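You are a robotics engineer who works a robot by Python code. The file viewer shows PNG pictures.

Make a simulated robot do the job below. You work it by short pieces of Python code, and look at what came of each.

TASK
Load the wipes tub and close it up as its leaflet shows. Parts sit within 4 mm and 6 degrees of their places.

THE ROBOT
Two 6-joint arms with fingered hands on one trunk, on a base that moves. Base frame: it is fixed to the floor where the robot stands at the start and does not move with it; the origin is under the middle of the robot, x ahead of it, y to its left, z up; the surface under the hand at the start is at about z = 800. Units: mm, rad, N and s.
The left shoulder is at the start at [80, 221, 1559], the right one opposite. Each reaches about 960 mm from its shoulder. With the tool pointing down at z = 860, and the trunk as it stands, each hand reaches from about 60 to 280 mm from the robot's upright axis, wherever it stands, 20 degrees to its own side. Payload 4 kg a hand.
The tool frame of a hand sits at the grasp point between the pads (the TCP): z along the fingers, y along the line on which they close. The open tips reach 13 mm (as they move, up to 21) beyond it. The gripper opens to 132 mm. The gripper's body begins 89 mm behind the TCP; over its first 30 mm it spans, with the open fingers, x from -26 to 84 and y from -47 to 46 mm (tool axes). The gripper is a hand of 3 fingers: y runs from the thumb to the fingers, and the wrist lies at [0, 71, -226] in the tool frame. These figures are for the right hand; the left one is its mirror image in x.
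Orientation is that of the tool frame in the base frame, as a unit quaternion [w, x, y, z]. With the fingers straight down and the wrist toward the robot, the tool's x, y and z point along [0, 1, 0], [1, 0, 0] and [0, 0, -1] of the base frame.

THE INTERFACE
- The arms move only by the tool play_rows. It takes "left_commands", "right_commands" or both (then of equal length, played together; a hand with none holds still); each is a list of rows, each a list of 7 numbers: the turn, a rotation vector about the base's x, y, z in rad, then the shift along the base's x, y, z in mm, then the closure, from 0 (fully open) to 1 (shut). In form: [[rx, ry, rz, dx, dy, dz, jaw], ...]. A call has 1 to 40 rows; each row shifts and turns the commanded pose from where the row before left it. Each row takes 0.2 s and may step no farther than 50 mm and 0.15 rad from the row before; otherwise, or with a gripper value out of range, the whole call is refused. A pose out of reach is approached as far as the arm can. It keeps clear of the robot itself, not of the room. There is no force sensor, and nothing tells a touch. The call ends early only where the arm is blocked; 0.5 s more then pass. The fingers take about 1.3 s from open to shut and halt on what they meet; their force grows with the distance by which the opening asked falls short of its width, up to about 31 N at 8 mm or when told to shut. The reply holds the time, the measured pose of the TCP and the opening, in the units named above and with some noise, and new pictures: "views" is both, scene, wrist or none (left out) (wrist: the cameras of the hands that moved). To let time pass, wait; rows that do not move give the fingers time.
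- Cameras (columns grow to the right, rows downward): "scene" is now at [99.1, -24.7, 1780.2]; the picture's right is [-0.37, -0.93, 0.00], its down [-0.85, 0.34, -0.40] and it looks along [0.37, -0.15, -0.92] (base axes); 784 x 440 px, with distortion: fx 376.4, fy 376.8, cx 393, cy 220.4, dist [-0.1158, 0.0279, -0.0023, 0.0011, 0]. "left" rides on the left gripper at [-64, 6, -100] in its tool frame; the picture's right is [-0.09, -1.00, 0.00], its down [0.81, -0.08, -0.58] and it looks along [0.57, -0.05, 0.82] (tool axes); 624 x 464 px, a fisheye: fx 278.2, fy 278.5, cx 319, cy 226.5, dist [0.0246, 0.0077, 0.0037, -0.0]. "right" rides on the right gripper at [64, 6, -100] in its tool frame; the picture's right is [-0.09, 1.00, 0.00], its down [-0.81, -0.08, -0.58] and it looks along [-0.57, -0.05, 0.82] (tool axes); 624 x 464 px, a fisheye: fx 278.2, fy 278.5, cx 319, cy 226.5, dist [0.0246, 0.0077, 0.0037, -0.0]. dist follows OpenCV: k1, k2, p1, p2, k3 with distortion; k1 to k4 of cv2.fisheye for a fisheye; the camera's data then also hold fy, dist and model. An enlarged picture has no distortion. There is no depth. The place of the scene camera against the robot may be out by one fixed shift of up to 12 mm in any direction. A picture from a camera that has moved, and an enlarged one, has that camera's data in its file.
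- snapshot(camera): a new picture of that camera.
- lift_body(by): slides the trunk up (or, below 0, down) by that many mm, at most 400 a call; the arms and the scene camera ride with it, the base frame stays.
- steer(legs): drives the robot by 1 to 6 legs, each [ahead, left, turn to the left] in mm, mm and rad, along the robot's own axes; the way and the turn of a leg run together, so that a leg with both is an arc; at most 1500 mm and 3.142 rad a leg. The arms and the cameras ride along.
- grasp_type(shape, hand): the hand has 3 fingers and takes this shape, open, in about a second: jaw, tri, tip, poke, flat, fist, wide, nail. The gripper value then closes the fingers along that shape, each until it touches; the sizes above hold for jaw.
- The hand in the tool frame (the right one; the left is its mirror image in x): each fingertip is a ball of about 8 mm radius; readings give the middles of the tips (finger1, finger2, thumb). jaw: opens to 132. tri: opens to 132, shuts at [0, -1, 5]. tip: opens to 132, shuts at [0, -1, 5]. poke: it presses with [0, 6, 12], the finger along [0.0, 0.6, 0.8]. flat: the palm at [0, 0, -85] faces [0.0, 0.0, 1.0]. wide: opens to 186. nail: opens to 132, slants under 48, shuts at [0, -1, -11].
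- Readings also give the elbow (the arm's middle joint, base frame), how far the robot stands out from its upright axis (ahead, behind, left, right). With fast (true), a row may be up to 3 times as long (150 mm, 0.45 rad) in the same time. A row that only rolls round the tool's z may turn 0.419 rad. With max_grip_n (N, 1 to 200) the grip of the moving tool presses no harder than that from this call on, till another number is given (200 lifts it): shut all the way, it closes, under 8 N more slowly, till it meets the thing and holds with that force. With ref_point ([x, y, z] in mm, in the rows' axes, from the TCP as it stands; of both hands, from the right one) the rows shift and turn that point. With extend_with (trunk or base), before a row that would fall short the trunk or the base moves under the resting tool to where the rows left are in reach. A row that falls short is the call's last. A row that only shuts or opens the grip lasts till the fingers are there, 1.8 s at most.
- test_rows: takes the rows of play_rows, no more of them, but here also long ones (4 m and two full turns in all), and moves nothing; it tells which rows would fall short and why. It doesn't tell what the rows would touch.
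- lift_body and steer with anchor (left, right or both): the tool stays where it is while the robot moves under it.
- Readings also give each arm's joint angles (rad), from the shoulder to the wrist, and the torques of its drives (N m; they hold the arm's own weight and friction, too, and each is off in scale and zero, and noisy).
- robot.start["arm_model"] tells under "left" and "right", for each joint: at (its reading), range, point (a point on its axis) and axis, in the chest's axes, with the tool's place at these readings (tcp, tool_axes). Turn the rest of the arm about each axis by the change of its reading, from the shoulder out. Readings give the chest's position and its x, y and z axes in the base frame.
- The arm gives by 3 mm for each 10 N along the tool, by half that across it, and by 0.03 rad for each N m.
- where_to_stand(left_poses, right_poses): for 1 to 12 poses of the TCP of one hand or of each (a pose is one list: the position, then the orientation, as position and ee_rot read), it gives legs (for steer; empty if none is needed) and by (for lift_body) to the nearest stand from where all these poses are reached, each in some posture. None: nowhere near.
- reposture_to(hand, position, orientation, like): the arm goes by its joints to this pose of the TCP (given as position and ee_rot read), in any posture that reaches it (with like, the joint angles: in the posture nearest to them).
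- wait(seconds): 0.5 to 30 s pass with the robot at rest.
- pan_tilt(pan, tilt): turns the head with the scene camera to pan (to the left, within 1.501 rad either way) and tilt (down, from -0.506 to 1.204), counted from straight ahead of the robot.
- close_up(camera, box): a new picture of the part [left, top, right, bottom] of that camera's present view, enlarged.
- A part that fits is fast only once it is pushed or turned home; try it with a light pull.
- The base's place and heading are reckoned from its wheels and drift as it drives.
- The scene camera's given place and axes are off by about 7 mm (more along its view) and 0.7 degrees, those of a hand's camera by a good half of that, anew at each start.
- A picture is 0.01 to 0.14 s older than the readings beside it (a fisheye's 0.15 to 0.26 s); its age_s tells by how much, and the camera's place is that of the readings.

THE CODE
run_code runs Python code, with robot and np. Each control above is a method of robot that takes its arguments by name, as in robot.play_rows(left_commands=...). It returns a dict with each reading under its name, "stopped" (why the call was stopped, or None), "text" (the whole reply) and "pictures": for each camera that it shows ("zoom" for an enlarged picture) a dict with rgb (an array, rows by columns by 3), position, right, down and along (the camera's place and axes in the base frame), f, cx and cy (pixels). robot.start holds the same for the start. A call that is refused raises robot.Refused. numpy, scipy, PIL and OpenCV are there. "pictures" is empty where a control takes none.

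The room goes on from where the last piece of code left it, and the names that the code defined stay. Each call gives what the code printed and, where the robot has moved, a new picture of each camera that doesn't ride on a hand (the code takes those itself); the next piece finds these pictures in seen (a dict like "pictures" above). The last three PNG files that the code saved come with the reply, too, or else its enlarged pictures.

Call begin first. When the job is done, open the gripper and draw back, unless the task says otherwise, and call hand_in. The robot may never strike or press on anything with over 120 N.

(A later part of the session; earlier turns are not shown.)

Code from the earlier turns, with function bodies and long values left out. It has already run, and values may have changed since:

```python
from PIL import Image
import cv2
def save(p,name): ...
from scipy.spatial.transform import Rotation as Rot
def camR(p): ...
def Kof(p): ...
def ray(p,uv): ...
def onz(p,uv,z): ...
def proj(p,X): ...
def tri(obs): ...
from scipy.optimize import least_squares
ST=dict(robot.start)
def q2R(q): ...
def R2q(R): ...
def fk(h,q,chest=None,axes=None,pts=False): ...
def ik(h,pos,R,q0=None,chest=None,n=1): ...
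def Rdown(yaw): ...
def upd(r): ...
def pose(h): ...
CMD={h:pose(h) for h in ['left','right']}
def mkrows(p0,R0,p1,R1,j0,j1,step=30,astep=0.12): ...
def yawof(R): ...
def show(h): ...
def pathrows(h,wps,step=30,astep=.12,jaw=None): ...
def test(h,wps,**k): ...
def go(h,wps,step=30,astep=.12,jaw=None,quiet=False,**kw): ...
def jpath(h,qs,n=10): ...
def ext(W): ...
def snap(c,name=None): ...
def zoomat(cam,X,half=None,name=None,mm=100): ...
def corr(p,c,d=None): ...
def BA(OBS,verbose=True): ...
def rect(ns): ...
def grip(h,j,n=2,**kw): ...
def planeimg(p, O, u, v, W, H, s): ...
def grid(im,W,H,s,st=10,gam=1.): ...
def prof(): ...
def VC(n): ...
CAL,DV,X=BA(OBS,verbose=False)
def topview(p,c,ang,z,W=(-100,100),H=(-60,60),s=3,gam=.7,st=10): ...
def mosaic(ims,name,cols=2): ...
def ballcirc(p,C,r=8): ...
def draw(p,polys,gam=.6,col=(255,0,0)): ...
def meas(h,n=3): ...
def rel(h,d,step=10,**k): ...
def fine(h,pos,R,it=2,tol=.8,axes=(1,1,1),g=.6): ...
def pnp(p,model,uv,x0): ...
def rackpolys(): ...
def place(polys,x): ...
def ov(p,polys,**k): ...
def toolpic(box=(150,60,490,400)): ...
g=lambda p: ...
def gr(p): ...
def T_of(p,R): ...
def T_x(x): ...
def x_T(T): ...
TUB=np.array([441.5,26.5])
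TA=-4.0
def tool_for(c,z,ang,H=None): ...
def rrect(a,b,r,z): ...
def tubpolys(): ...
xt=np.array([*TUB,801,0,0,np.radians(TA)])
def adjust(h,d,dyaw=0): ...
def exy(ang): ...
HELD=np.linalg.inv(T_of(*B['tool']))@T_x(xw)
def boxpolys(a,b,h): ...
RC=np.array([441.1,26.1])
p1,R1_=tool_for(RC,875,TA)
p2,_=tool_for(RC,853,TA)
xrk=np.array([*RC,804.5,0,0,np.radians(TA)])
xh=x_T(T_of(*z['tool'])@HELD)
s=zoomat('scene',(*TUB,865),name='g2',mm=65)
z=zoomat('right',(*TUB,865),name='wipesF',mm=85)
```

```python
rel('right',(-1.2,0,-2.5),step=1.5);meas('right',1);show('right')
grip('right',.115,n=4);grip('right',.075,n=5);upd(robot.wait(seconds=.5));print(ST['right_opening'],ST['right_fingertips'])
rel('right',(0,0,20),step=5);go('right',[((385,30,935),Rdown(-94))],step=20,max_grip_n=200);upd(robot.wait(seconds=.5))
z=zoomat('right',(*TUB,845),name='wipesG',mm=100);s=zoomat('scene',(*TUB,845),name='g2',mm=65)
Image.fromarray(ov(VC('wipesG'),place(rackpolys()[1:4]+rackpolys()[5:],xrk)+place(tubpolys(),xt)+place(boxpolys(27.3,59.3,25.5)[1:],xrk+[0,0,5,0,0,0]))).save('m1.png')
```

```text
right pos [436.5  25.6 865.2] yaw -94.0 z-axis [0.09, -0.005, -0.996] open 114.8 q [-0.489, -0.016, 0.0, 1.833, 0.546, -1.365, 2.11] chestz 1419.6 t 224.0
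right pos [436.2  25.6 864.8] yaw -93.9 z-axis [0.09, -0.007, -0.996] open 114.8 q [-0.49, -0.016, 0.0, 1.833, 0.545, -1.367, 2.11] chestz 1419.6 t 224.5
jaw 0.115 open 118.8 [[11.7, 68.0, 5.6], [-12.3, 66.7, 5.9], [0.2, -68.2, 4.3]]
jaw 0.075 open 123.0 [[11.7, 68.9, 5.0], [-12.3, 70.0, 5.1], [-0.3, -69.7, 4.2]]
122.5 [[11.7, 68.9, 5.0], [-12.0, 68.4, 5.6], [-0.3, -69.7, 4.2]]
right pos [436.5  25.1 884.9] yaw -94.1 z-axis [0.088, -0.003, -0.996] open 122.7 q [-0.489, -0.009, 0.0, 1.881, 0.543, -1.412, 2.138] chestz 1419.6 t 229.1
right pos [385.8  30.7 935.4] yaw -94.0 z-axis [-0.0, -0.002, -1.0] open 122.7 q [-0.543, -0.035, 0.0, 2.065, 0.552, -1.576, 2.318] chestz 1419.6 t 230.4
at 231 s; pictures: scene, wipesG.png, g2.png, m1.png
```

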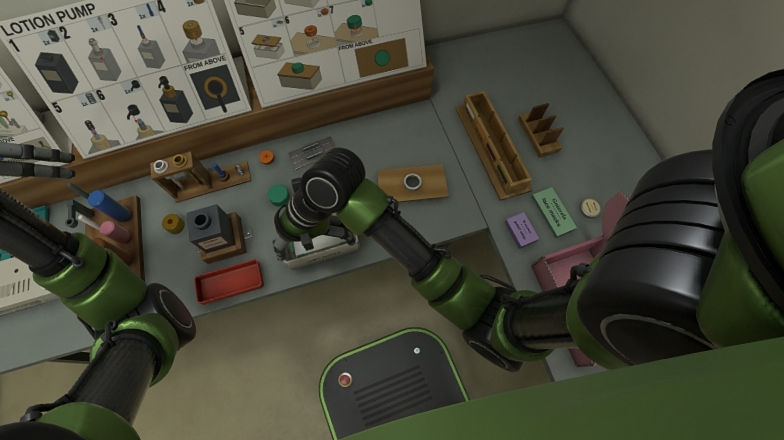

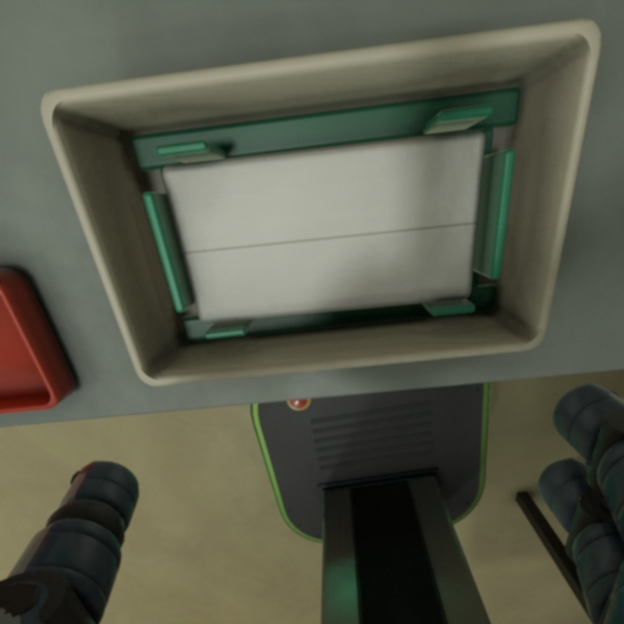

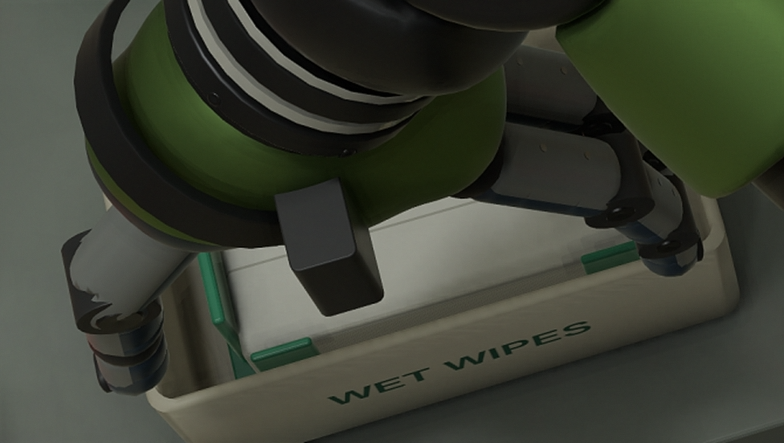

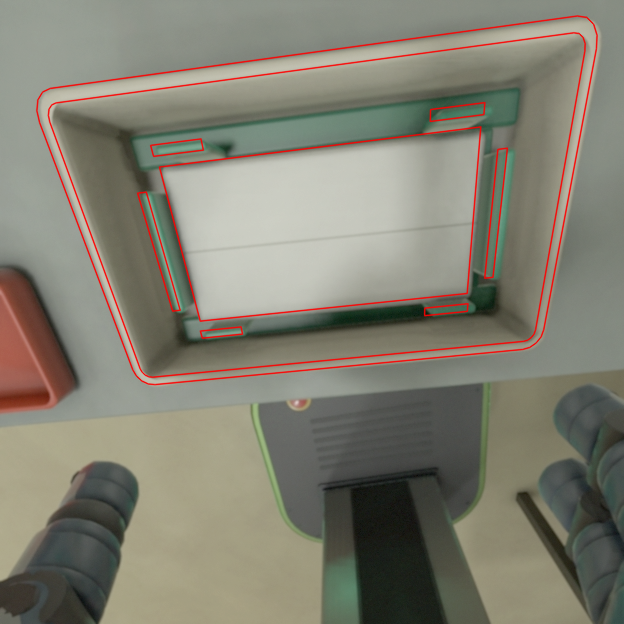

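```python
go('right',[((540,-100,980),Rdown(-92))],step=35,jaw=.66)
q,e=ik('right',np.array([560,-60,980]),Rdown(180),q0=[-0.3,0.3,0,1.4,-0.5,-1.2,-2.3]);print(q,e)
W=jpath('right',[[-0.1,0.15,0,1.9,0.3,-1.7,0.5],[-0.2,0.15,0,2.0,0,-1.7,-1.5],q]);ext(W[::3]);test('right',W)
PL=np.array([687.1,-28.8]);PA=3.85
for pos,yaw in [((*PL,818),180+PA),((*PL,890),180+PA),((*RC,850),176)]: print(ik('right',np.array(pos),Rdown(yaw),q0=q))
```

```text
right pos [541.5 -99.8 979.1] yaw -92.2 z-axis [0.004, 0.002, -1.0] open 42.4 q [-0.11, 0.281, 0.0, 1.808, 0.73, -1.866, 2.018] chestz 1419.7 t 232.7
[-0.37  0.24  0.    1.86 -0.24 -1.44 -2.82] 3.1297255574697447e-13
[ 558.27 -110.21  975.18] -86 [ 0.14 -0.04 -0.99] [[566.0, -192.0, 966.0], [555.0, -27.0, 958.0]]
[ 606.72 -133.4   976.86] -69 [ 0.51 -0.09 -0.85] [[642.0, -207.0, 991.0], [584.0, -60.0, 940.0]]
[ 637.29 -140.89  992.3 ] -50 [ 0.77 -0.02 -0.64] [[689.0, -190.0, 1035.0], [605.0, -91.0, 932.0]]
[ 645.64 -107.86 1017.12] -15 [ 0.85  0.24 -0.47] [[699.0, -116.0, 1080.0], [613.0, -93.0, 940.0]]
[ 626.07  -61.5  1031.35] 48 [ 0.72  0.54 -0.44] [[660.0, -27.0, 1099.0], [610.0, -82.0, 950.0]]
[ 585.94  -34.18 1026.06] 98 [ 0.45  0.71 -0.54] [[584.0, 28.0, 1082.0], [599.0, -79.0, 955.0]]
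[ 550.37  -29.66 1007.05] 128 [ 0.16  0.66 -0.73] [[509.0, 35.0, 1039.0], [597.0, -78.0, 955.0]]
[545.32 -37.41 984.53] 154 [-0.02  0.4  -0.92] [[473.0, 4.0, 990.0], [619.0, -69.0, 955.0]]
[563.14 -61.88 978.13] -180 [-0. -0. -1.] [[481.0, -62.0, 965.0], [647.0, -62.0, 965.0]]
every row is in reach
right fingertips at the last pose, as now bent (base frame): [[535.0, -74.0, 972.0], [535.0, -50.0, 972.0], [593.0, -62.0, 974.0]]
(array([-0.33,  0.57,  0.  ,  0.87, -0.24, -0.78, -2.76]), np.float64(5.302881127455836e-13))
(array([-0.33,  0.54,  0.  ,  1.14, -0.2 , -1.  , -2.83]), np.float64(4.80135272520848e-13))
(array([-0.71,  0.01,  0.  ,  1.76, -0.49, -1.27, -2.33]), np.float64(4.501048768583207e-13))
at 233 s; pictures: scene
```

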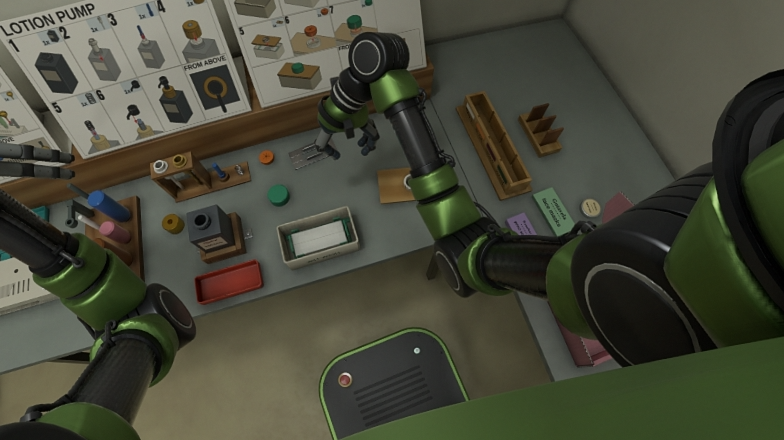

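```python
go('right',W,step=45,astep=.14)
go('right',[((441,26,920),Rdown(176))]);meas('right',2);zoomat('right',(*TUB,845),name='wipesH',mm=105)
Rg=Rdown(180+PA)
go('right',[((600,-29,920),Rg),((*PL,860),Rg)],step=25);fine('right',(*PL,850),Rg) if False else None
rel('right',(0,0,-15),step=5);fine('right',(*PL,845),Rg)
zoomat('right',(*PL,810),name='plateC',mm=75)
mosaic([topview(VC('wipesH'),TUB,TA,zz,W=(-95,95),H=(-55,55),s=3.2) for zz in (861.5,849.5,844,835)]+[topview(VC('plateC'),PL,PA,zz,W=(-95,95),H=(-55,55),s=3.2) for zz in (804.5,814.3)],'m1.png')
```

```text
right pos [563.6 -60.8 977. ] yaw 180.0 z-axis [-0.003, -0.003, -1.0] open 45.8 q [-0.37, 0.243, 0.0, 1.855, -0.239, -1.442, -2.82] chestz 1419.7 t 244.0
right pos [442.9  26.2 919.3] yaw 175.9 z-axis [-0.003, -0.003, -1.0] open 45.8 q [-0.716, 0.044, 0.0, 1.93, -0.478, -1.454, -2.426] chestz 1419.7 t 245.8
right pos [687.9 -29.2 858.5] yaw -176.1 z-axis [-0.001, -0.001, -1.0] open 45.8 q [-0.337, 0.532, 0.0, 1.065, -0.215, -0.927, -2.805] chestz 1418.6 t 249.8
right pos [687.6 -28.9 844.5] yaw -176.1 z-axis [-0.001, -0.001, -1.0] open 45.8 q [-0.337, 0.539, 0.0, 1.009, -0.223, -0.88, -2.791] chestz 1418.6 t 250.8
fine [687.6 -28.9 844.5] yaw -176.11 err [-0.5  0.1  0.5] [ 0.08 -0.08 -0.04]
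at 252 s; pictures: scene, wipesH.png, plateC.png, m1.png
```

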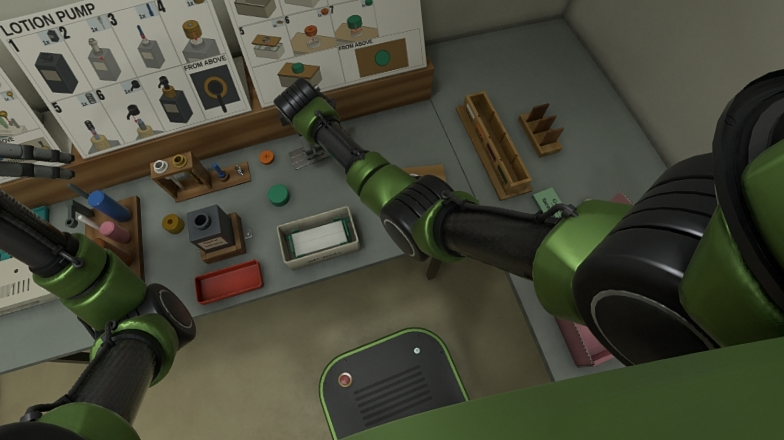

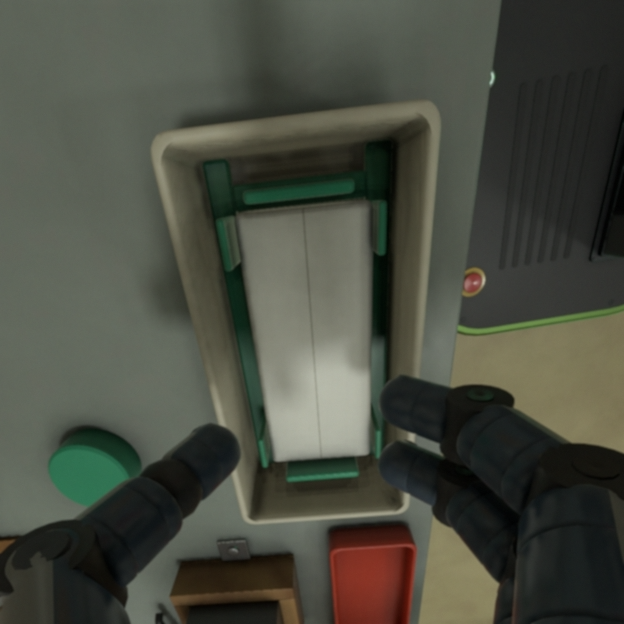

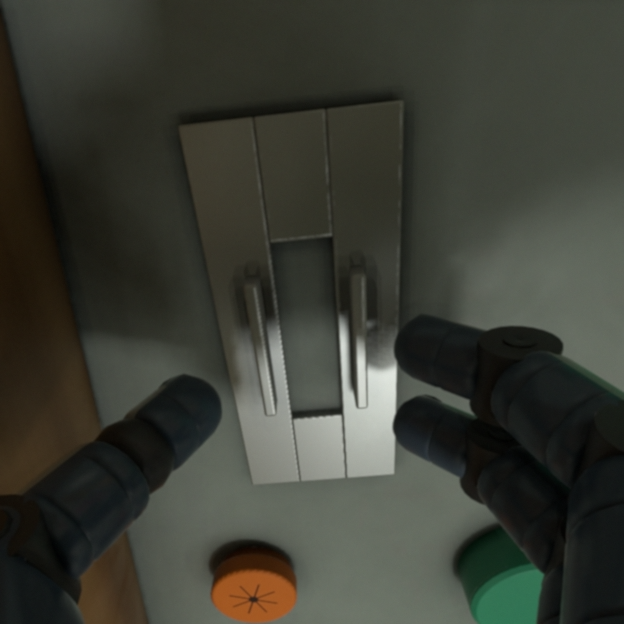

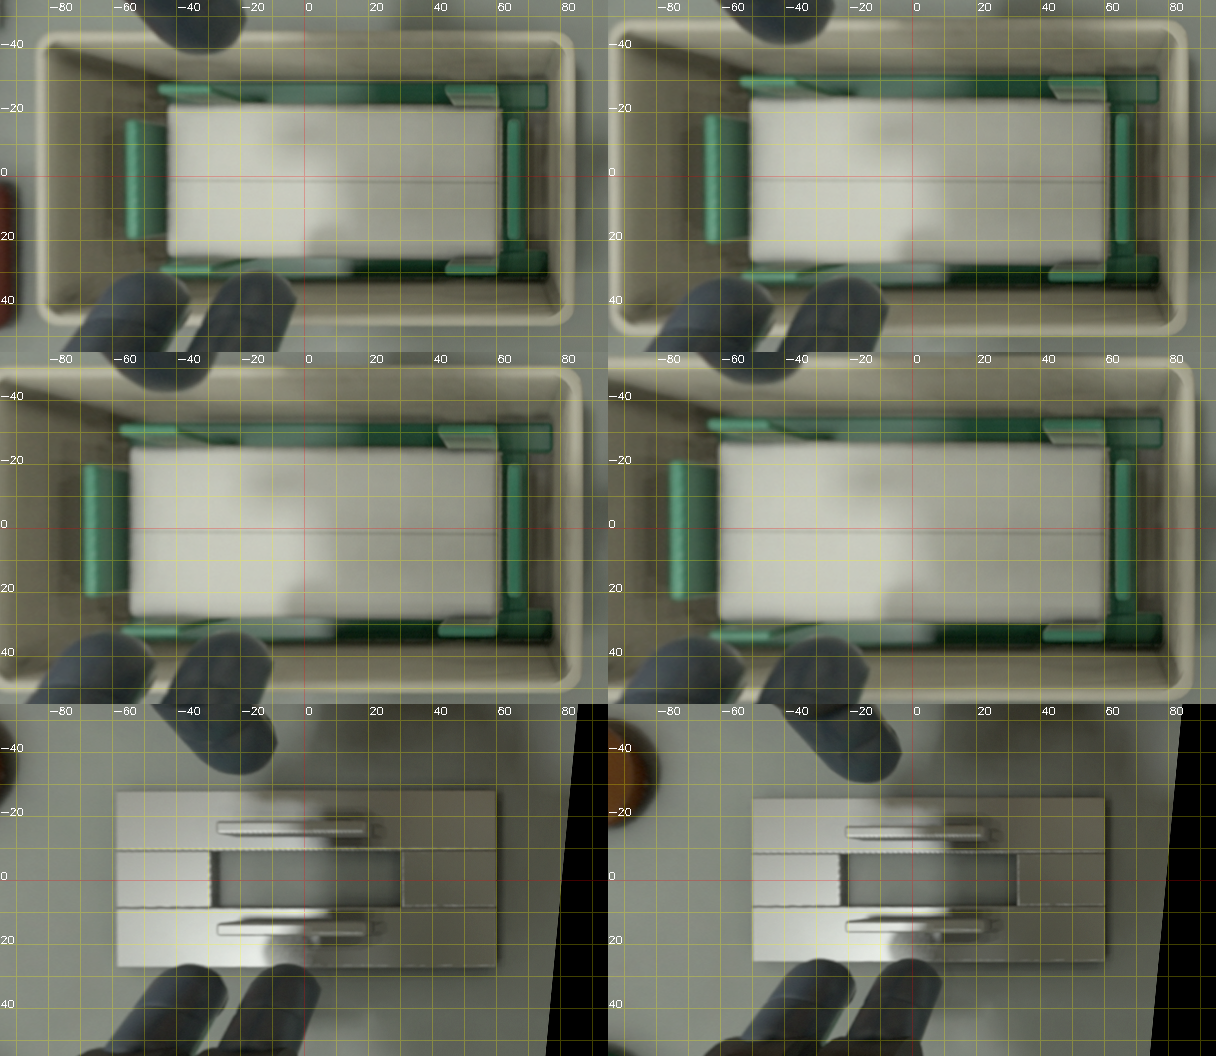

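```python
RC=np.array([440.7,25.9]);TUB=np.array([440.8,26.2]);PL=np.array([687.4,-29.4])
pg=np.r_[PL,818.3]+[-.5,0,0]
rel('right',(-.3,-.4,-20),step=5);fine('right',pg+[0,0,6],Rg,it=1);rel('right',(0,0,-6),step=2);fine('right',pg,Rg,it=1)
zoomat('right',(*PL,810),name='g1',mm=60)
grip('right',.9,n=4,max_grip_n=16);upd(robot.wait(seconds=1));show('right');print(ST['right_fingertips'])
rel('right',(0,0,7),step=3);upd(robot.wait(seconds=.5));A=toolpic((130,20,510,400));upd(robot.wait(seconds=5));show('right');B=toolpic((130,20,510,400));print(ST['right_fingertips'])
zoomat('scene',(*PL,815),name='g2',mm=60)
mosaic([draw(B,[]),np.dstack([g(A),g(B),g(B)])],'m1.png')
```

```text
right pos [686.4 -28.7 823.5] yaw -176.1 z-axis [-0.001, -0.001, -1.0] open 45.8 q [-0.335, 0.55, 0.0, 0.934, -0.236, -0.817, -2.772] chestz 1418.6 t 253.1
fine [686.4  -29.65 825.  ] yaw -176.11 err [ 0.5   0.25 -0.7 ] [ 0.08 -0.08 -0.04]
right pos [687.  -28.7 818.3] yaw -176.1 z-axis [-0.001, -0.001, -1.0] open 45.8 q [-0.335, 0.555, 0.0, 0.909, -0.241, -0.796, -2.765] chestz 1418.6 t 256.6
fine [687.  -28.6 818.1] yaw -176.11 err [-0.1 -0.8  0.2] [ 0.08 -0.08 -0.04]
jaw 0.9 open 32.0 [[11.5, 23.4, 5.1], [-11.5, 23.1, 5.9], [0.5, -22.5, 3.0]]
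right pos [687.1 -28.6 818. ] yaw -176.1 z-axis [-0.001, -0.001, -1.0] open 32.0 q [-0.335, 0.555, 0.0, 0.908, -0.241, -0.796, -2.765] chestz 1418.6 t 260.1
[[11.5, 23.4, 5.1], [-11.5, 23.1, 5.9], [0.5, -22.5, 3.0]]
right pos [687.4 -30.4 824.5] yaw -176.1 z-axis [-0.001, -0.001, -1.0] open 31.8 q [-0.335, 0.548, 0.0, 0.939, -0.236, -0.819, -2.773] chestz 1418.5 t 261.1
right pos [687.3 -30.  824.7] yaw -176.1 z-axis [-0.001, -0.001, -1.0] open 31.8 q [-0.335, 0.548, 0.0, 0.939, -0.236, -0.819, -2.773] chestz 1418.5 t 266.6
[[11.5, 23.4, 5.1], [-11.5, 23.1, 5.9], [-0.3, -22.8, 2.2]]
at 267 s; pictures: scene, g1.png, g2.png, m1.png
```

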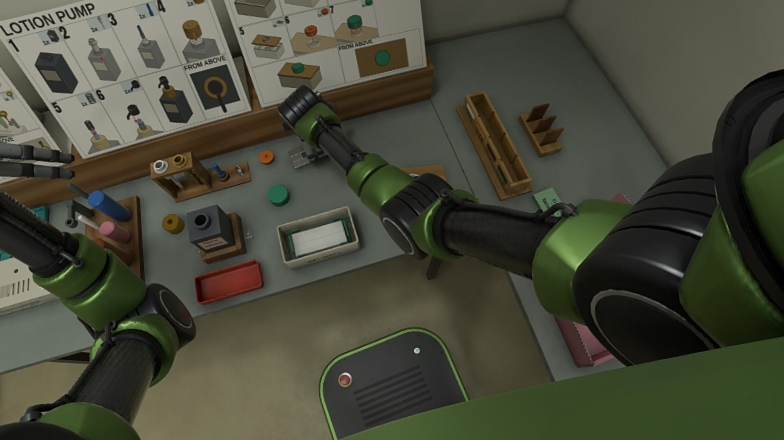

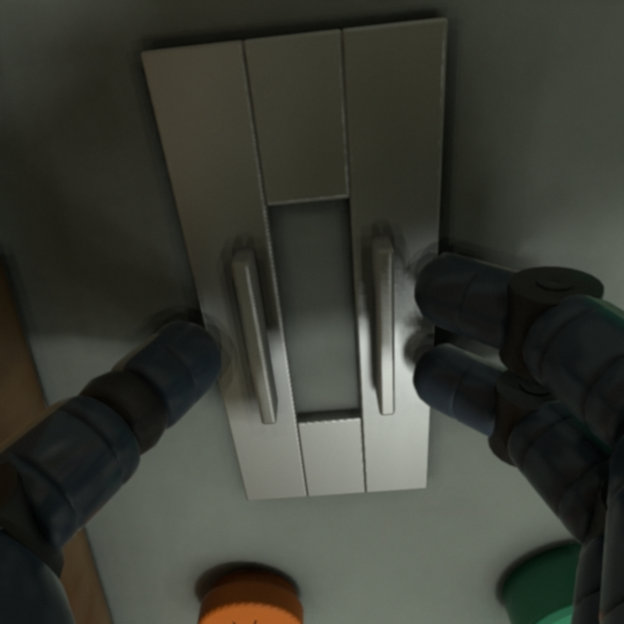

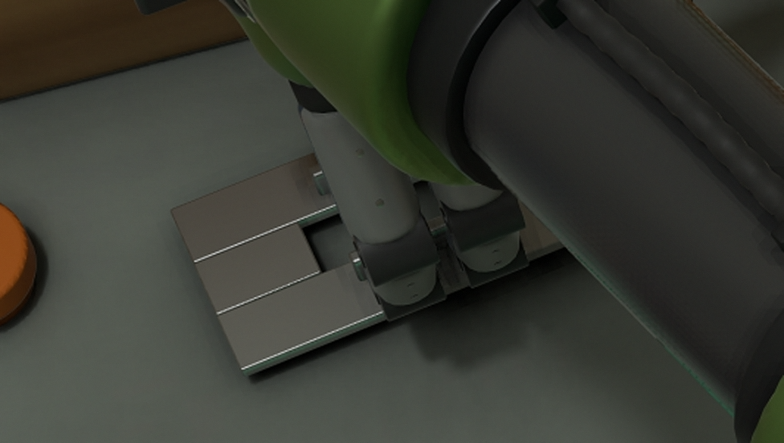

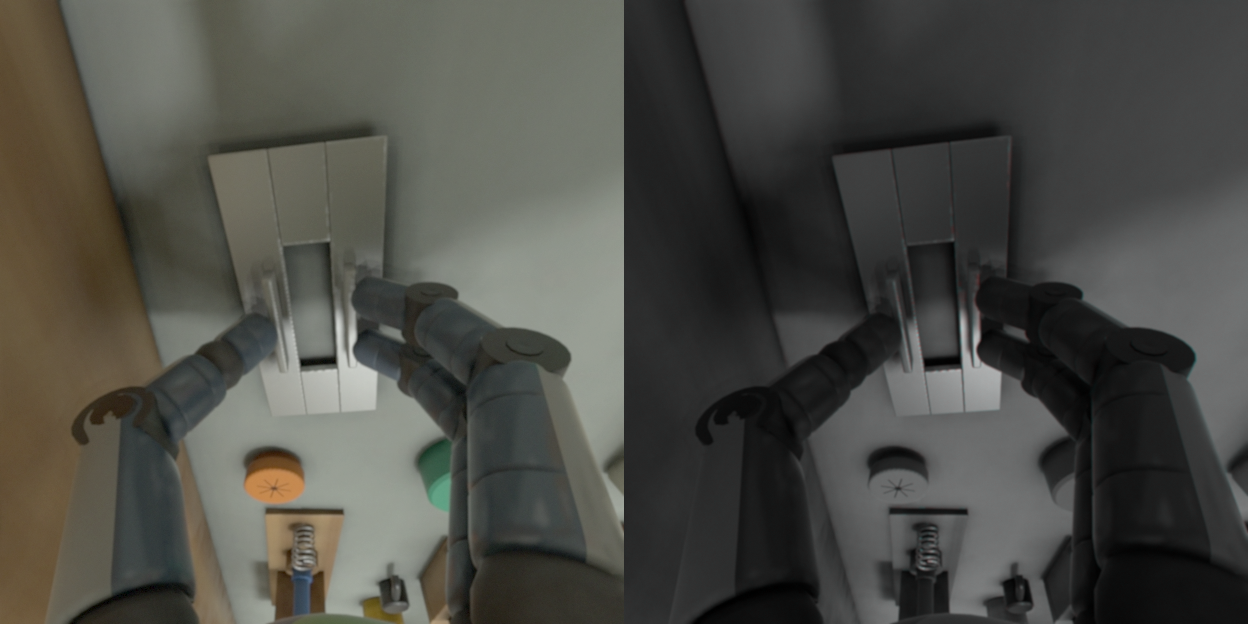

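```python
def edgefit(p,segs,x0,free=(0,1,2,3,4,5),rng=4,iters=3,sig=1.0,verbose=True):
    # segs: list of (A,B) model segments; finds the strongest edge near each projected sample
    img=cv2.GaussianBlur(np.log(p['rgb'].astype(np.float32)+12),(0,0),sig);x=np.array(x0,float);free=list(free)
    P=[];D=[]
    for A_,B_ in segs:
        A_=np.array(A_,float);B_=np.array(B_,float);n=max(3,int(np.linalg.norm(B_-A_)/2))
        for t in np.linspace(0,1,n): P.append(A_+(B_-A_)*t);D.append((B_-A_)/np.linalg.norm(B_-A_))
    P=np.array(P);D=np.array(D);tf=lambda x,Q:Q@Rot.from_rotvec(x[3:]).as_matrix().T+x[:3]
    for it in range(iters):
        u=proj(p,tf(x,P));t=proj(p,tf(x,P+D*.2))-u;t/=np.linalg.norm(t,axis=1)[:,None];n=np.c_[-t[:,1],t[:,0]]
        ss=np.arange(-rng,rng+.01,.25);G=(u[:,None]+ss[None,:,None]*n[:,None]).astype(np.float32)
        v=cv2.remap(img,G[...,0],G[...,1],cv2.INTER_LINEAR);gq=np.linalg.norm(v[:,4:]-v[:,:-4],axis=2);k=gq.argmax(1);off=ss[2:-2][k]
        e=u+off[:,None]*n;w=(k>0)&(k<gq.shape[1]-1)
        def f(y): xx=x.copy();xx[free]=y;return (((proj(p,tf(xx,P))-e)*n).sum(1))[w]
        s=least_squares(f,x[free],loss='cauchy',f_scale=.7,x_scale=np.array([1,1,1,.01,.01,.01])[free]);x[free]=s.x
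    if verbose: print('fit',x[:3],np.degrees(x[3:]),'med',np.median(np.abs(s.fun)).round(2),'n',w.sum(),'/',len(w))
    return x
B['tool']=pose('right');Bc=corr(B,CAL)
pm=[(27.4,-59.4,3.5),(-27.4,-59.4,3.5),(-27.4,59.4,3.5),(27.4,59.4,3.5),(8.7,-29.7,3.5),(-8.7,-29.7,3.5),(-8.7,29.7,3.5),(8.7,29.7,3.5)]
xp=pnp(Bc,pm,[(208,156),(387,136),(375,409),(272,415),(282,245),(330,240),(336,367),(301,370)],[*PL,807,0,0,np.radians(PA)])
psegs=[((26,-59.4,3.5),(-26,-59.4,3.5)),((26,59.4,3.5),(-26,59.4,3.5)),((27.4,-58,3.5),(27.4,-15,3.5)),((-27.4,-58,3.5),(-27.4,-25,3.5)),((27.4,58,3.5),(27.4,35,3.5)),((-27.4,58,3.5),(-27.4,40,3.5))]
xp=edgefit(Bc,psegs,xp)
H1=np.linalg.inv(T_of(*B['tool']))@T_x(xp)
rel('right',(-10,0,10),step=7);upd(robot.wait(seconds=4))
z=zoomat('right',(*PL,822),name='plateD',mm=70);x2=edgefit(VC('plateD'),psegs,x_T(T_of(*z['tool'])@H1))
HELD=np.linalg.inv(T_of(*z['tool']))@T_x(x2);print(H1,HELD,ST['right_opening'],ST['right_fingertips'])
```

```text
pnp [687.57 -29.68 805.86] [-0.89  0.49  3.97] rms 0.48
fit [687.6  -30.09 807.49] [-1.41  0.31  4.09] med 0.24 n 109 / 109
right pos [677.  -29.2 834.9] yaw -176.1 z-axis [-0.001, -0.001, -1.0] open 31.0 q [-0.342, 0.506, 0.0, 1.035, -0.229, -0.873, -2.782] chestz 1418.5 t 267.7
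fit [677.12 -30.   816.94] [-1.23  1.65  4.13] med 0.23 n 109 / 109
[[-0.   -1.   -0.02  0.09]
 [-1.    0.   -0.   -0.32]
 [ 0.    0.02 -1.   17.21]
 [ 0.    0.    0.    1.  ]] [[-0.   -1.   -0.02  0.8 ]
 [-1.    0.   -0.03 -0.29]
 [ 0.03  0.02 -1.   17.96]
 [ 0.    0.    0.    1.  ]] 30.9 [[11.7, 21.9, 3.9], [-11.5, 21.6, 5.3], [0.1, -23.0, 4.4]]
at 272 s; pictures: scene, plateD.png
```

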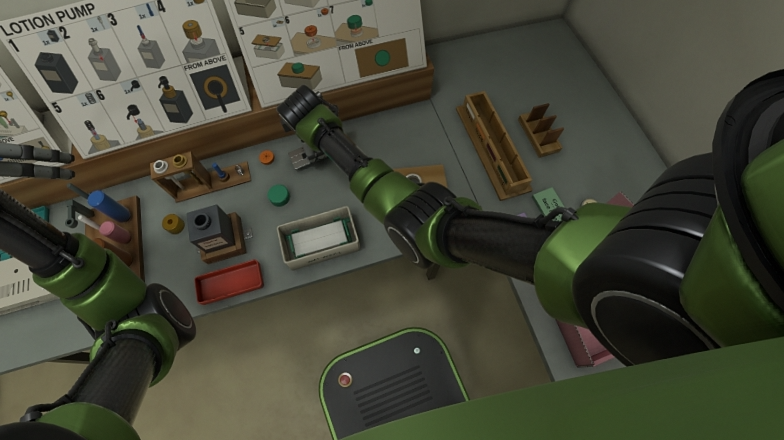

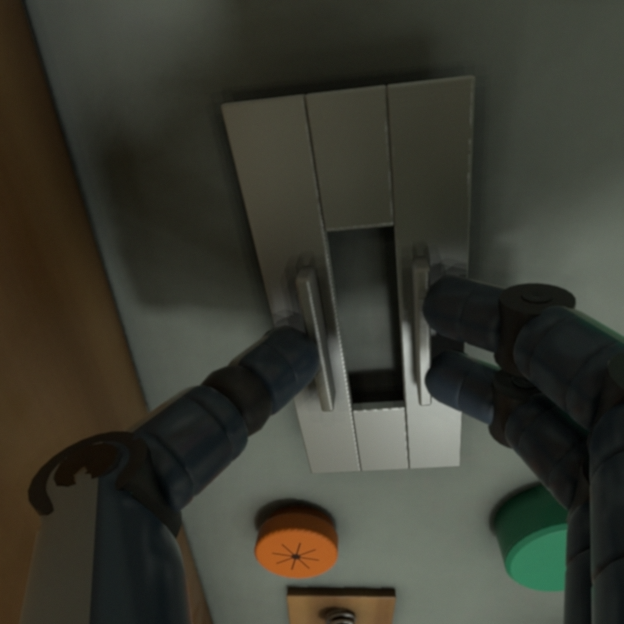

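```python
rel('right',(10,0,-13),step=7)
def inhand(segs,H,c=(0,0,15),mm=70,name=None):
    t,R=pose('right');z=zoomat('right',t+R@np.array(c,float),mm=mm,name=name);x=edgefit(corr(z,CAL),segs,x_T(T_of(*z['tool'])@H),verbose=False)
    Hn=np.linalg.inv(T_of(*z['tool']))@T_x(x);print('in hand',Hn[:3,3],np.degrees(Rot.from_matrix(Hn[:3,:3]@H[:3,:3].T).as_rotvec()),'world',x[:3],np.degrees(x[3:]),ST['right_opening'],ST['right_fingertips']);return Hn,x
for i in range(4):
    upd(robot.wait(seconds=4));inhand(psegs,HELD)
rel('right',(-15,0,0),step=15);rel('right',(15,0,0),step=15);upd(robot.wait(seconds=1));inhand(psegs,HELD,name='g1')
```

```text
right pos [687.2 -29.7 821.6] yaw -176.1 z-axis [-0.001, -0.001, -1.0] open 30.9 q [-0.335, 0.548, 0.0, 0.93, -0.237, -0.812, -2.772] chestz 1418.5 t 272.8
in hand [ 0.06 -0.62 17.09] [-0.34  0.    0.01] world [687.7  -29.94 804.41] [-1.25  1.98  4.12] 30.9 [[11.7, 21.9, 3.9], [-11.5, 21.6, 5.3], [0.1, -23.0, 4.4]]
in hand [ 0.14 -0.42 17.14] [-0.1   0.23 -0.07] world [687.51 -30.03 804.36] [-1.46  1.74  4.2 ] 30.5 [[11.7, 21.9, 3.9], [-11.7, 22.7, 4.9], [0.1, -23.0, 4.4]]
in hand [ 0.14 -0.42 17.14] [-0.25  0.25 -0.08] world [687.51 -30.03 804.36] [-1.5   1.89  4.21] 30.5 [[11.7, 21.9, 3.9], [-11.7, 22.7, 4.9], [0.1, -23.0, 4.4]]
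in hand [ 0.13 -0.42 17.17] [-0.23  0.22 -0.07] world [687.5  -30.02 804.33] [-1.46  1.87  4.2 ] 30.5 [[11.7, 21.9, 3.9], [-11.7, 22.7, 4.9], [0.1, -23.0, 4.4]]
right pos [672.8 -29.3 822.2] yaw -176.1 z-axis [0.0, -0.003, -1.0] open 30.5 q [-0.344, 0.496, 0.0, 1.016, -0.237, -0.845, -2.77] chestz 1418.6 t 289.6
right pos [687.  -28.4 821.8] yaw -176.1 z-axis [-0.003, -0.003, -1.0] open 30.5 q [-0.335, 0.55, 0.0, 0.93, -0.237, -0.812, -2.77] chestz 1419.1 t 290.3
in hand [ 1.06 -0.65 17.35] [-0.45  0.23 -0.09] world [687.69 -29.54 804.65] [-1.48  2.09  4.22] 30.5 [[11.7, 21.9, 3.9], [-11.7, 22.7, 4.9], [0.1, -23.0, 4.4]]
at 291 s; pictures: scene, g1.png
```

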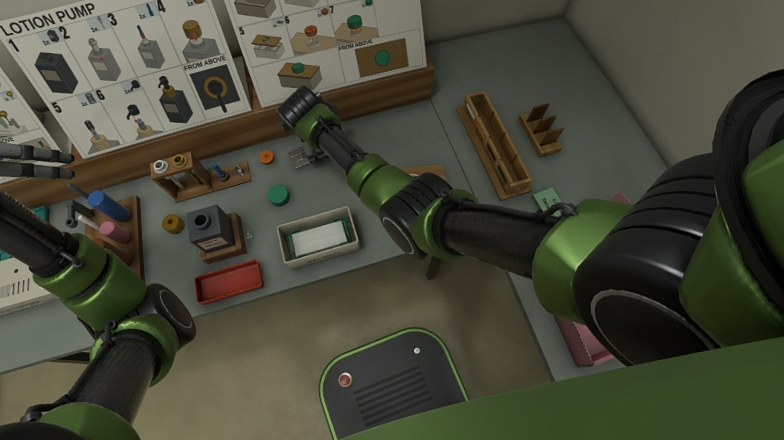

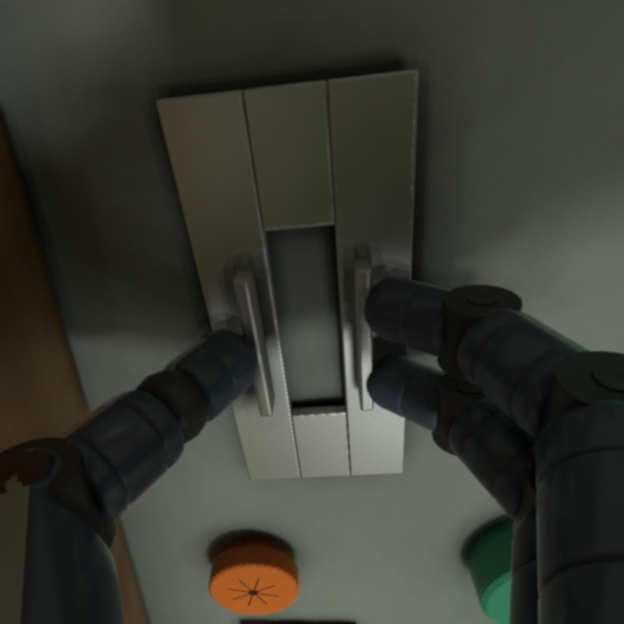

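```python
HELD,_=inhand(psegs,HELD)
HELD[0,3]=0.4
def tool_forx(x,H=None):
    T=T_x(np.array(x,float))@np.linalg.inv(HELD if H is None else H);return T[:3,3],T[:3,:3]
def xpose(c,z,ang,rx=0,ry=0): return np.r_[c[0],c[1],z,(Rot.from_rotvec([0,0,np.radians(ang)])*Rot.from_rotvec(np.radians([rx,ry,0]))).as_rotvec()]
p1,R1_=tool_forx(xpose(RC,880,TA,0,2));print(p1,yawof(R1_),R1_[:,2])
go('right',[((680,-29,p1[2]),None)],step=15);go('right',[(p1,R1_)],step=20)
p2,_=tool_forx(xpose(RC,866,TA,0,2));go('right',[(p2,R1_)],step=5);fine('right',p2,R1_)
rel('right',(0,0,-12),step=4);meas('right',1)
Hn,xh=inhand(psegs,HELD,name='plateE',mm=85)
mosaic([topview(VC('plateE'),RC,TA,zz,W=(-95,95),H=(-50,50),s=6,st=5) for zz in (xh[2]+3.5,849.5)],'m2.png',cols=1)
s=zoomat('scene',(*TUB,865),name='g2',mm=65)
```

```text
in hand [ 1.04 -0.64 17.35] [-0.39  0.23 -0.1 ] world [687.68 -29.52 804.65] [-1.48  2.03  4.23] 30.5 [[11.7, 21.9, 3.9], [-11.7, 22.7, 4.9], [0.1, -23.0, 4.4]]
[440.07  25.95 897.36] 175.63633310341453 [ 0.    0.02 -1.  ]
right pos [680.9 -30.  896.1] yaw -176.1 z-axis [-0.001, -0.001, -1.0] open 13.5 q [-0.339, 0.504, 0.0, 1.215, -0.201, -1.047, -2.833] chestz 1418.9 t 293.0
right pos [439.9  24.3 895.6] yaw 175.5 z-axis [-0.001, 0.016, -1.0] open 14.3 q [-0.709, 0.014, 0.0, 1.892, -0.471, -1.382, -2.388] chestz 1419.3 t 296.2
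right pos [439.5  26.1 880.9] yaw 175.7 z-axis [-0.004, 0.016, -1.0] open 14.3 q [-0.71, 0.007, 0.0, 1.861, -0.473, -1.349, -2.368] chestz 1419.3 t 297.3
fine [440.15  26.35 883.7 ] yaw 175.70 err [-0.08 -0.4  -0.34] [ 0.05  0.45 -0.06]
right pos [440.6  26.8 870.9] yaw 175.7 z-axis [0.009, 0.022, -1.0] open 14.3 q [-0.714, 0.0, 0.0, 1.838, -0.483, -1.316, -2.347] chestz 1419.3 t 302.5
in hand [ 1.35 -0.93 18.62] [1.33 0.7  0.05] world [441.6   25.7  852.26] [-0.72  0.25 -4.19] 14.3 [[11.6, 14.3, 4.3], [-11.9, 13.7, 5.6], [-0.3, -14.8, 3.7]]
at 303 s; pictures: scene, plateE.png, m2.png, g2.png
```

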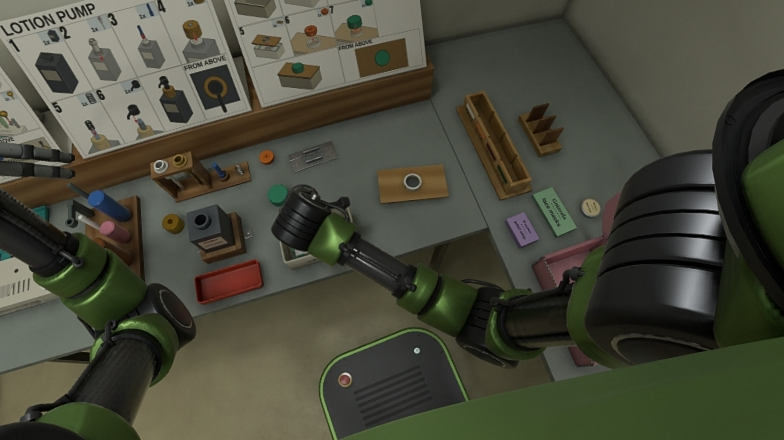

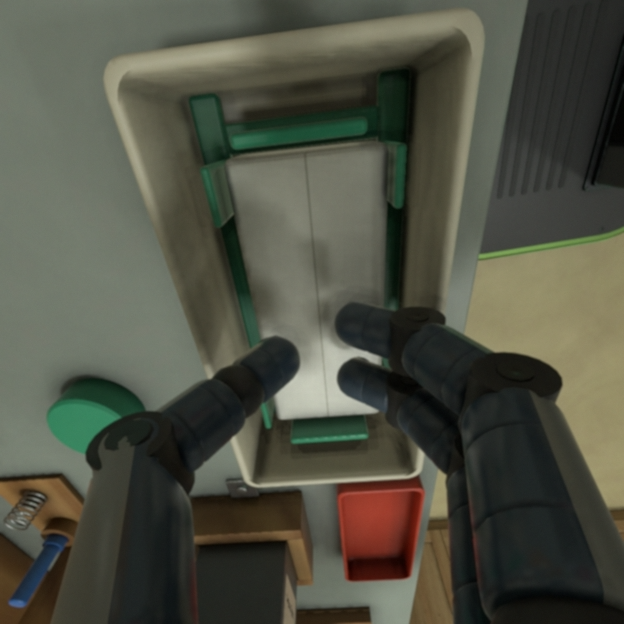

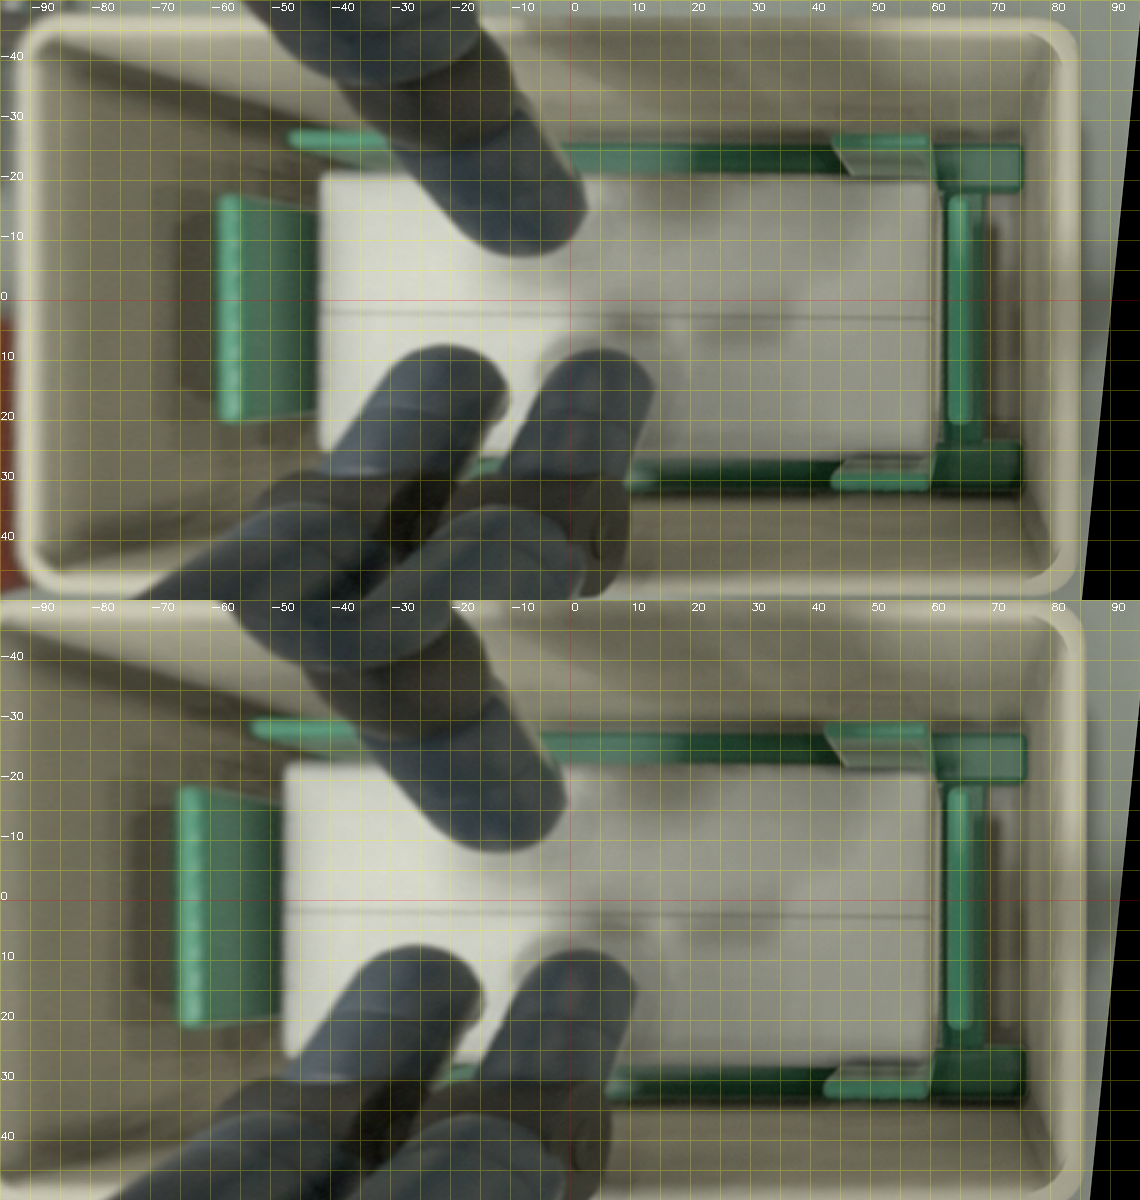

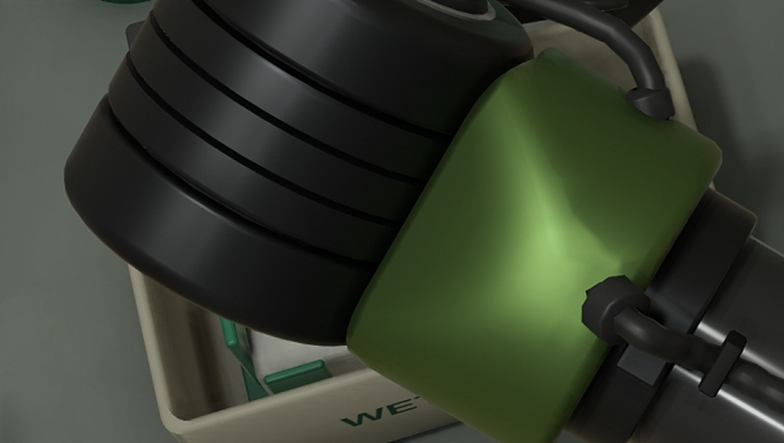

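```python
rel('right',(0,0,40),step=15)
go('right',[((600,-35,915),Rdown(180)),((680,-38,890),Rdown(183))],step=30,jaw=.66);meas('right',2)
z=zoomat('right',(690,-35,805),name='plateF',mm=80)
Image.fromarray(topview(VC('plateF'),PL,PA,804.5,W=(-95,95),H=(-50,50),s=5,st=5)).save('m1.png')
```

```text
right pos [440.3  25.7 912.1] yaw 175.5 z-axis [0.009, 0.022, -1.0] open 14.3 q [-0.714, 0.021, 0.0, 1.932, -0.471, -1.419, -2.402] chestz 1419.2 t 304.2
right pos [679.4 -38.1 888.7] yaw -177.1 z-axis [-0.001, -0.007, -1.0] open 45.1 q [-0.328, 0.497, 0.0, 1.21, -0.213, -1.037, -2.82] chestz 1420.4 t 306.6
at 308 s; pictures: scene, plateF.png, m1.png
```

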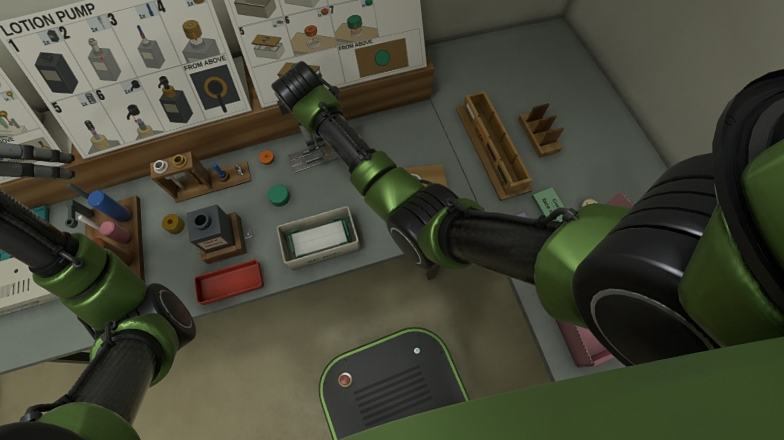

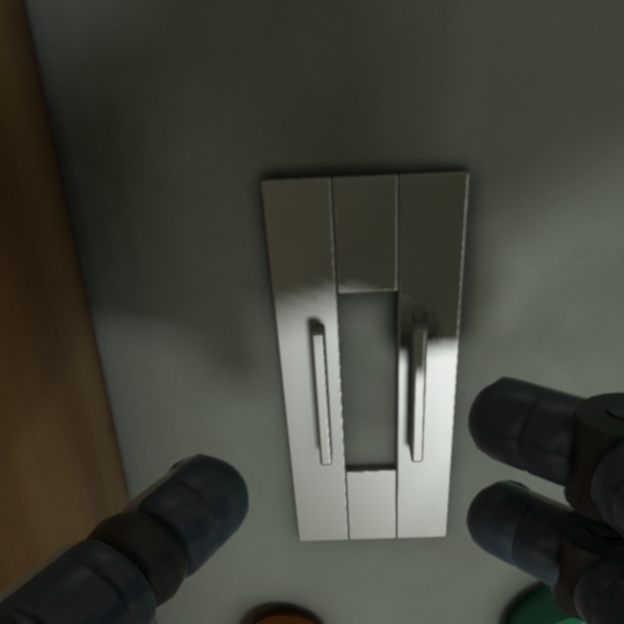

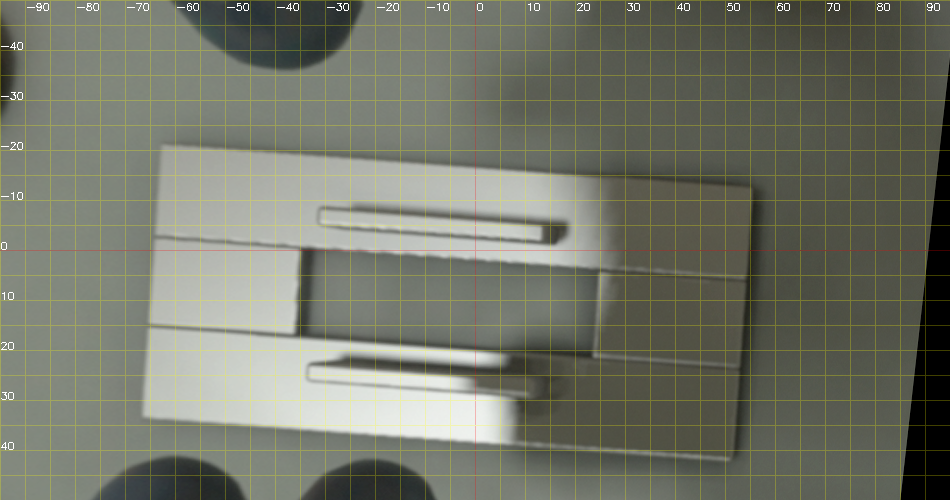

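```python
psegs2=[((26,-59.4,3.5),(-26,-59.4,3.5)),((26,59.4,3.5),(-26,59.4,3.5)),((27.4,-58,3.5),(27.4,58,3.5)),((-27.4,-58,3.5),(-27.4,58,3.5))]
ex,ey=exy(PA);c=np.r_[PL,801]-10.4*ex+5.6*ey
xp=edgefit(VC('plateF'),psegs2,np.r_[c,0,0,np.radians(-.1)],free=(0,1,2,5))
PL=xp[:2].copy();PA=np.degrees(xp[5]);Rg=Rdown(180+PA)
grip('right',.69,n=2)
go('right',[((*(PL+[-.3,0]),835),Rg)],step=12);fine('right',(*(PL+[-.3,0]),835),Rg)
rel('right',(0,0,-12),step=4);fine('right',(*(PL+[-.3,0]),822),Rg,axes=(1,1,0),it=1)
for i in range(5):
    rel('right',(0,0,-1.7),quiet=True);p,R=meas('right',2);print('cmd',CMD['right'][0][2].round(1),'meas',p,ST['right_opening'],ST['right_fingertips'],ST['right_joint torques'])
zoomat('right',(*PL,810),name='g1',mm=50)
```

```text
fit [676.56 -24.45 800.89] [ 0.    0.   -0.38] med 0.25 n 168 / 168
jaw 0.69 open 40.2 [[12.7, 28.4, 5.2], [-12.0, 28.7, 5.8], [0.4, -31.1, 3.7]]
right pos [676.7 -24.6 832.6] yaw 179.8 z-axis [-0.004, -0.004, -1.0] open 39.4 q [-0.358, 0.518, 0.0, 1.012, -0.298, -0.89, -2.669] chestz 1420.4 t 309.9
fine [674.5  -24.75 835.1 ] yaw 179.43 err [ 1.76  0.3  -0.1 ] [0.24 0.08 0.19]
right pos [676.2 -24.1 823.6] yaw 179.4 z-axis [0.001, -0.004, -1.0] open 39.4 q [-0.36, 0.515, 0.0, 0.986, -0.316, -0.857, -2.644] chestz 1420.4 t 315.4
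fine [676.3 -24.3 823.6] yaw 179.43 err [-0.04 -0.15 -0.  ] [0.24 0.08 0.19]
cmd 823.3 meas [675.7 -25.3 822.3] 39.4 [[12.7, 28.4, 5.2], [-12.0, 28.7, 5.8], [0.4, -31.1, 3.7]] [0.07, 25.08, -2.68, 6.54, -0.17, 0.27, 0.32]
cmd 821.6 meas [675.3  -24.9  819.75] 39.4 [[12.7, 28.4, 5.2], [-12.0, 28.7, 5.8], [0.4, -31.1, 3.7]] [0.14, 24.95, -2.57, 6.59, -0.16, 0.28, 0.33]
cmd 819.9 meas [676.45 -25.6  818.5 ] 42.0 [[11.6, 28.7, 6.2], [-11.6, 27.8, 5.6], [0.4, -31.1, 3.7]] [-0.21, 24.35, -2.51, 6.14, -0.13, 0.34, 0.36]
cmd 818.2 meas [676.5 -25.6 817.7] 40.3 [[12.1, 29.2, 5.1], [-12.1, 29.3, 4.9], [0.4, -31.1, 3.7]] [1.13, 21.99, -2.61, 4.37, -0.43, 0.16, 0.21]
cmd 816.5 meas [676.3 -25.6 817.2] 41.3 [[12.1, 29.2, 5.1], [-11.6, 28.6, 4.9], [0.4, -31.1, 3.7]] [0.86, 20.8, -2.5, 3.58, -0.27, 0.29, 0.29]
at 326 s; pictures: scene, g1.png
```

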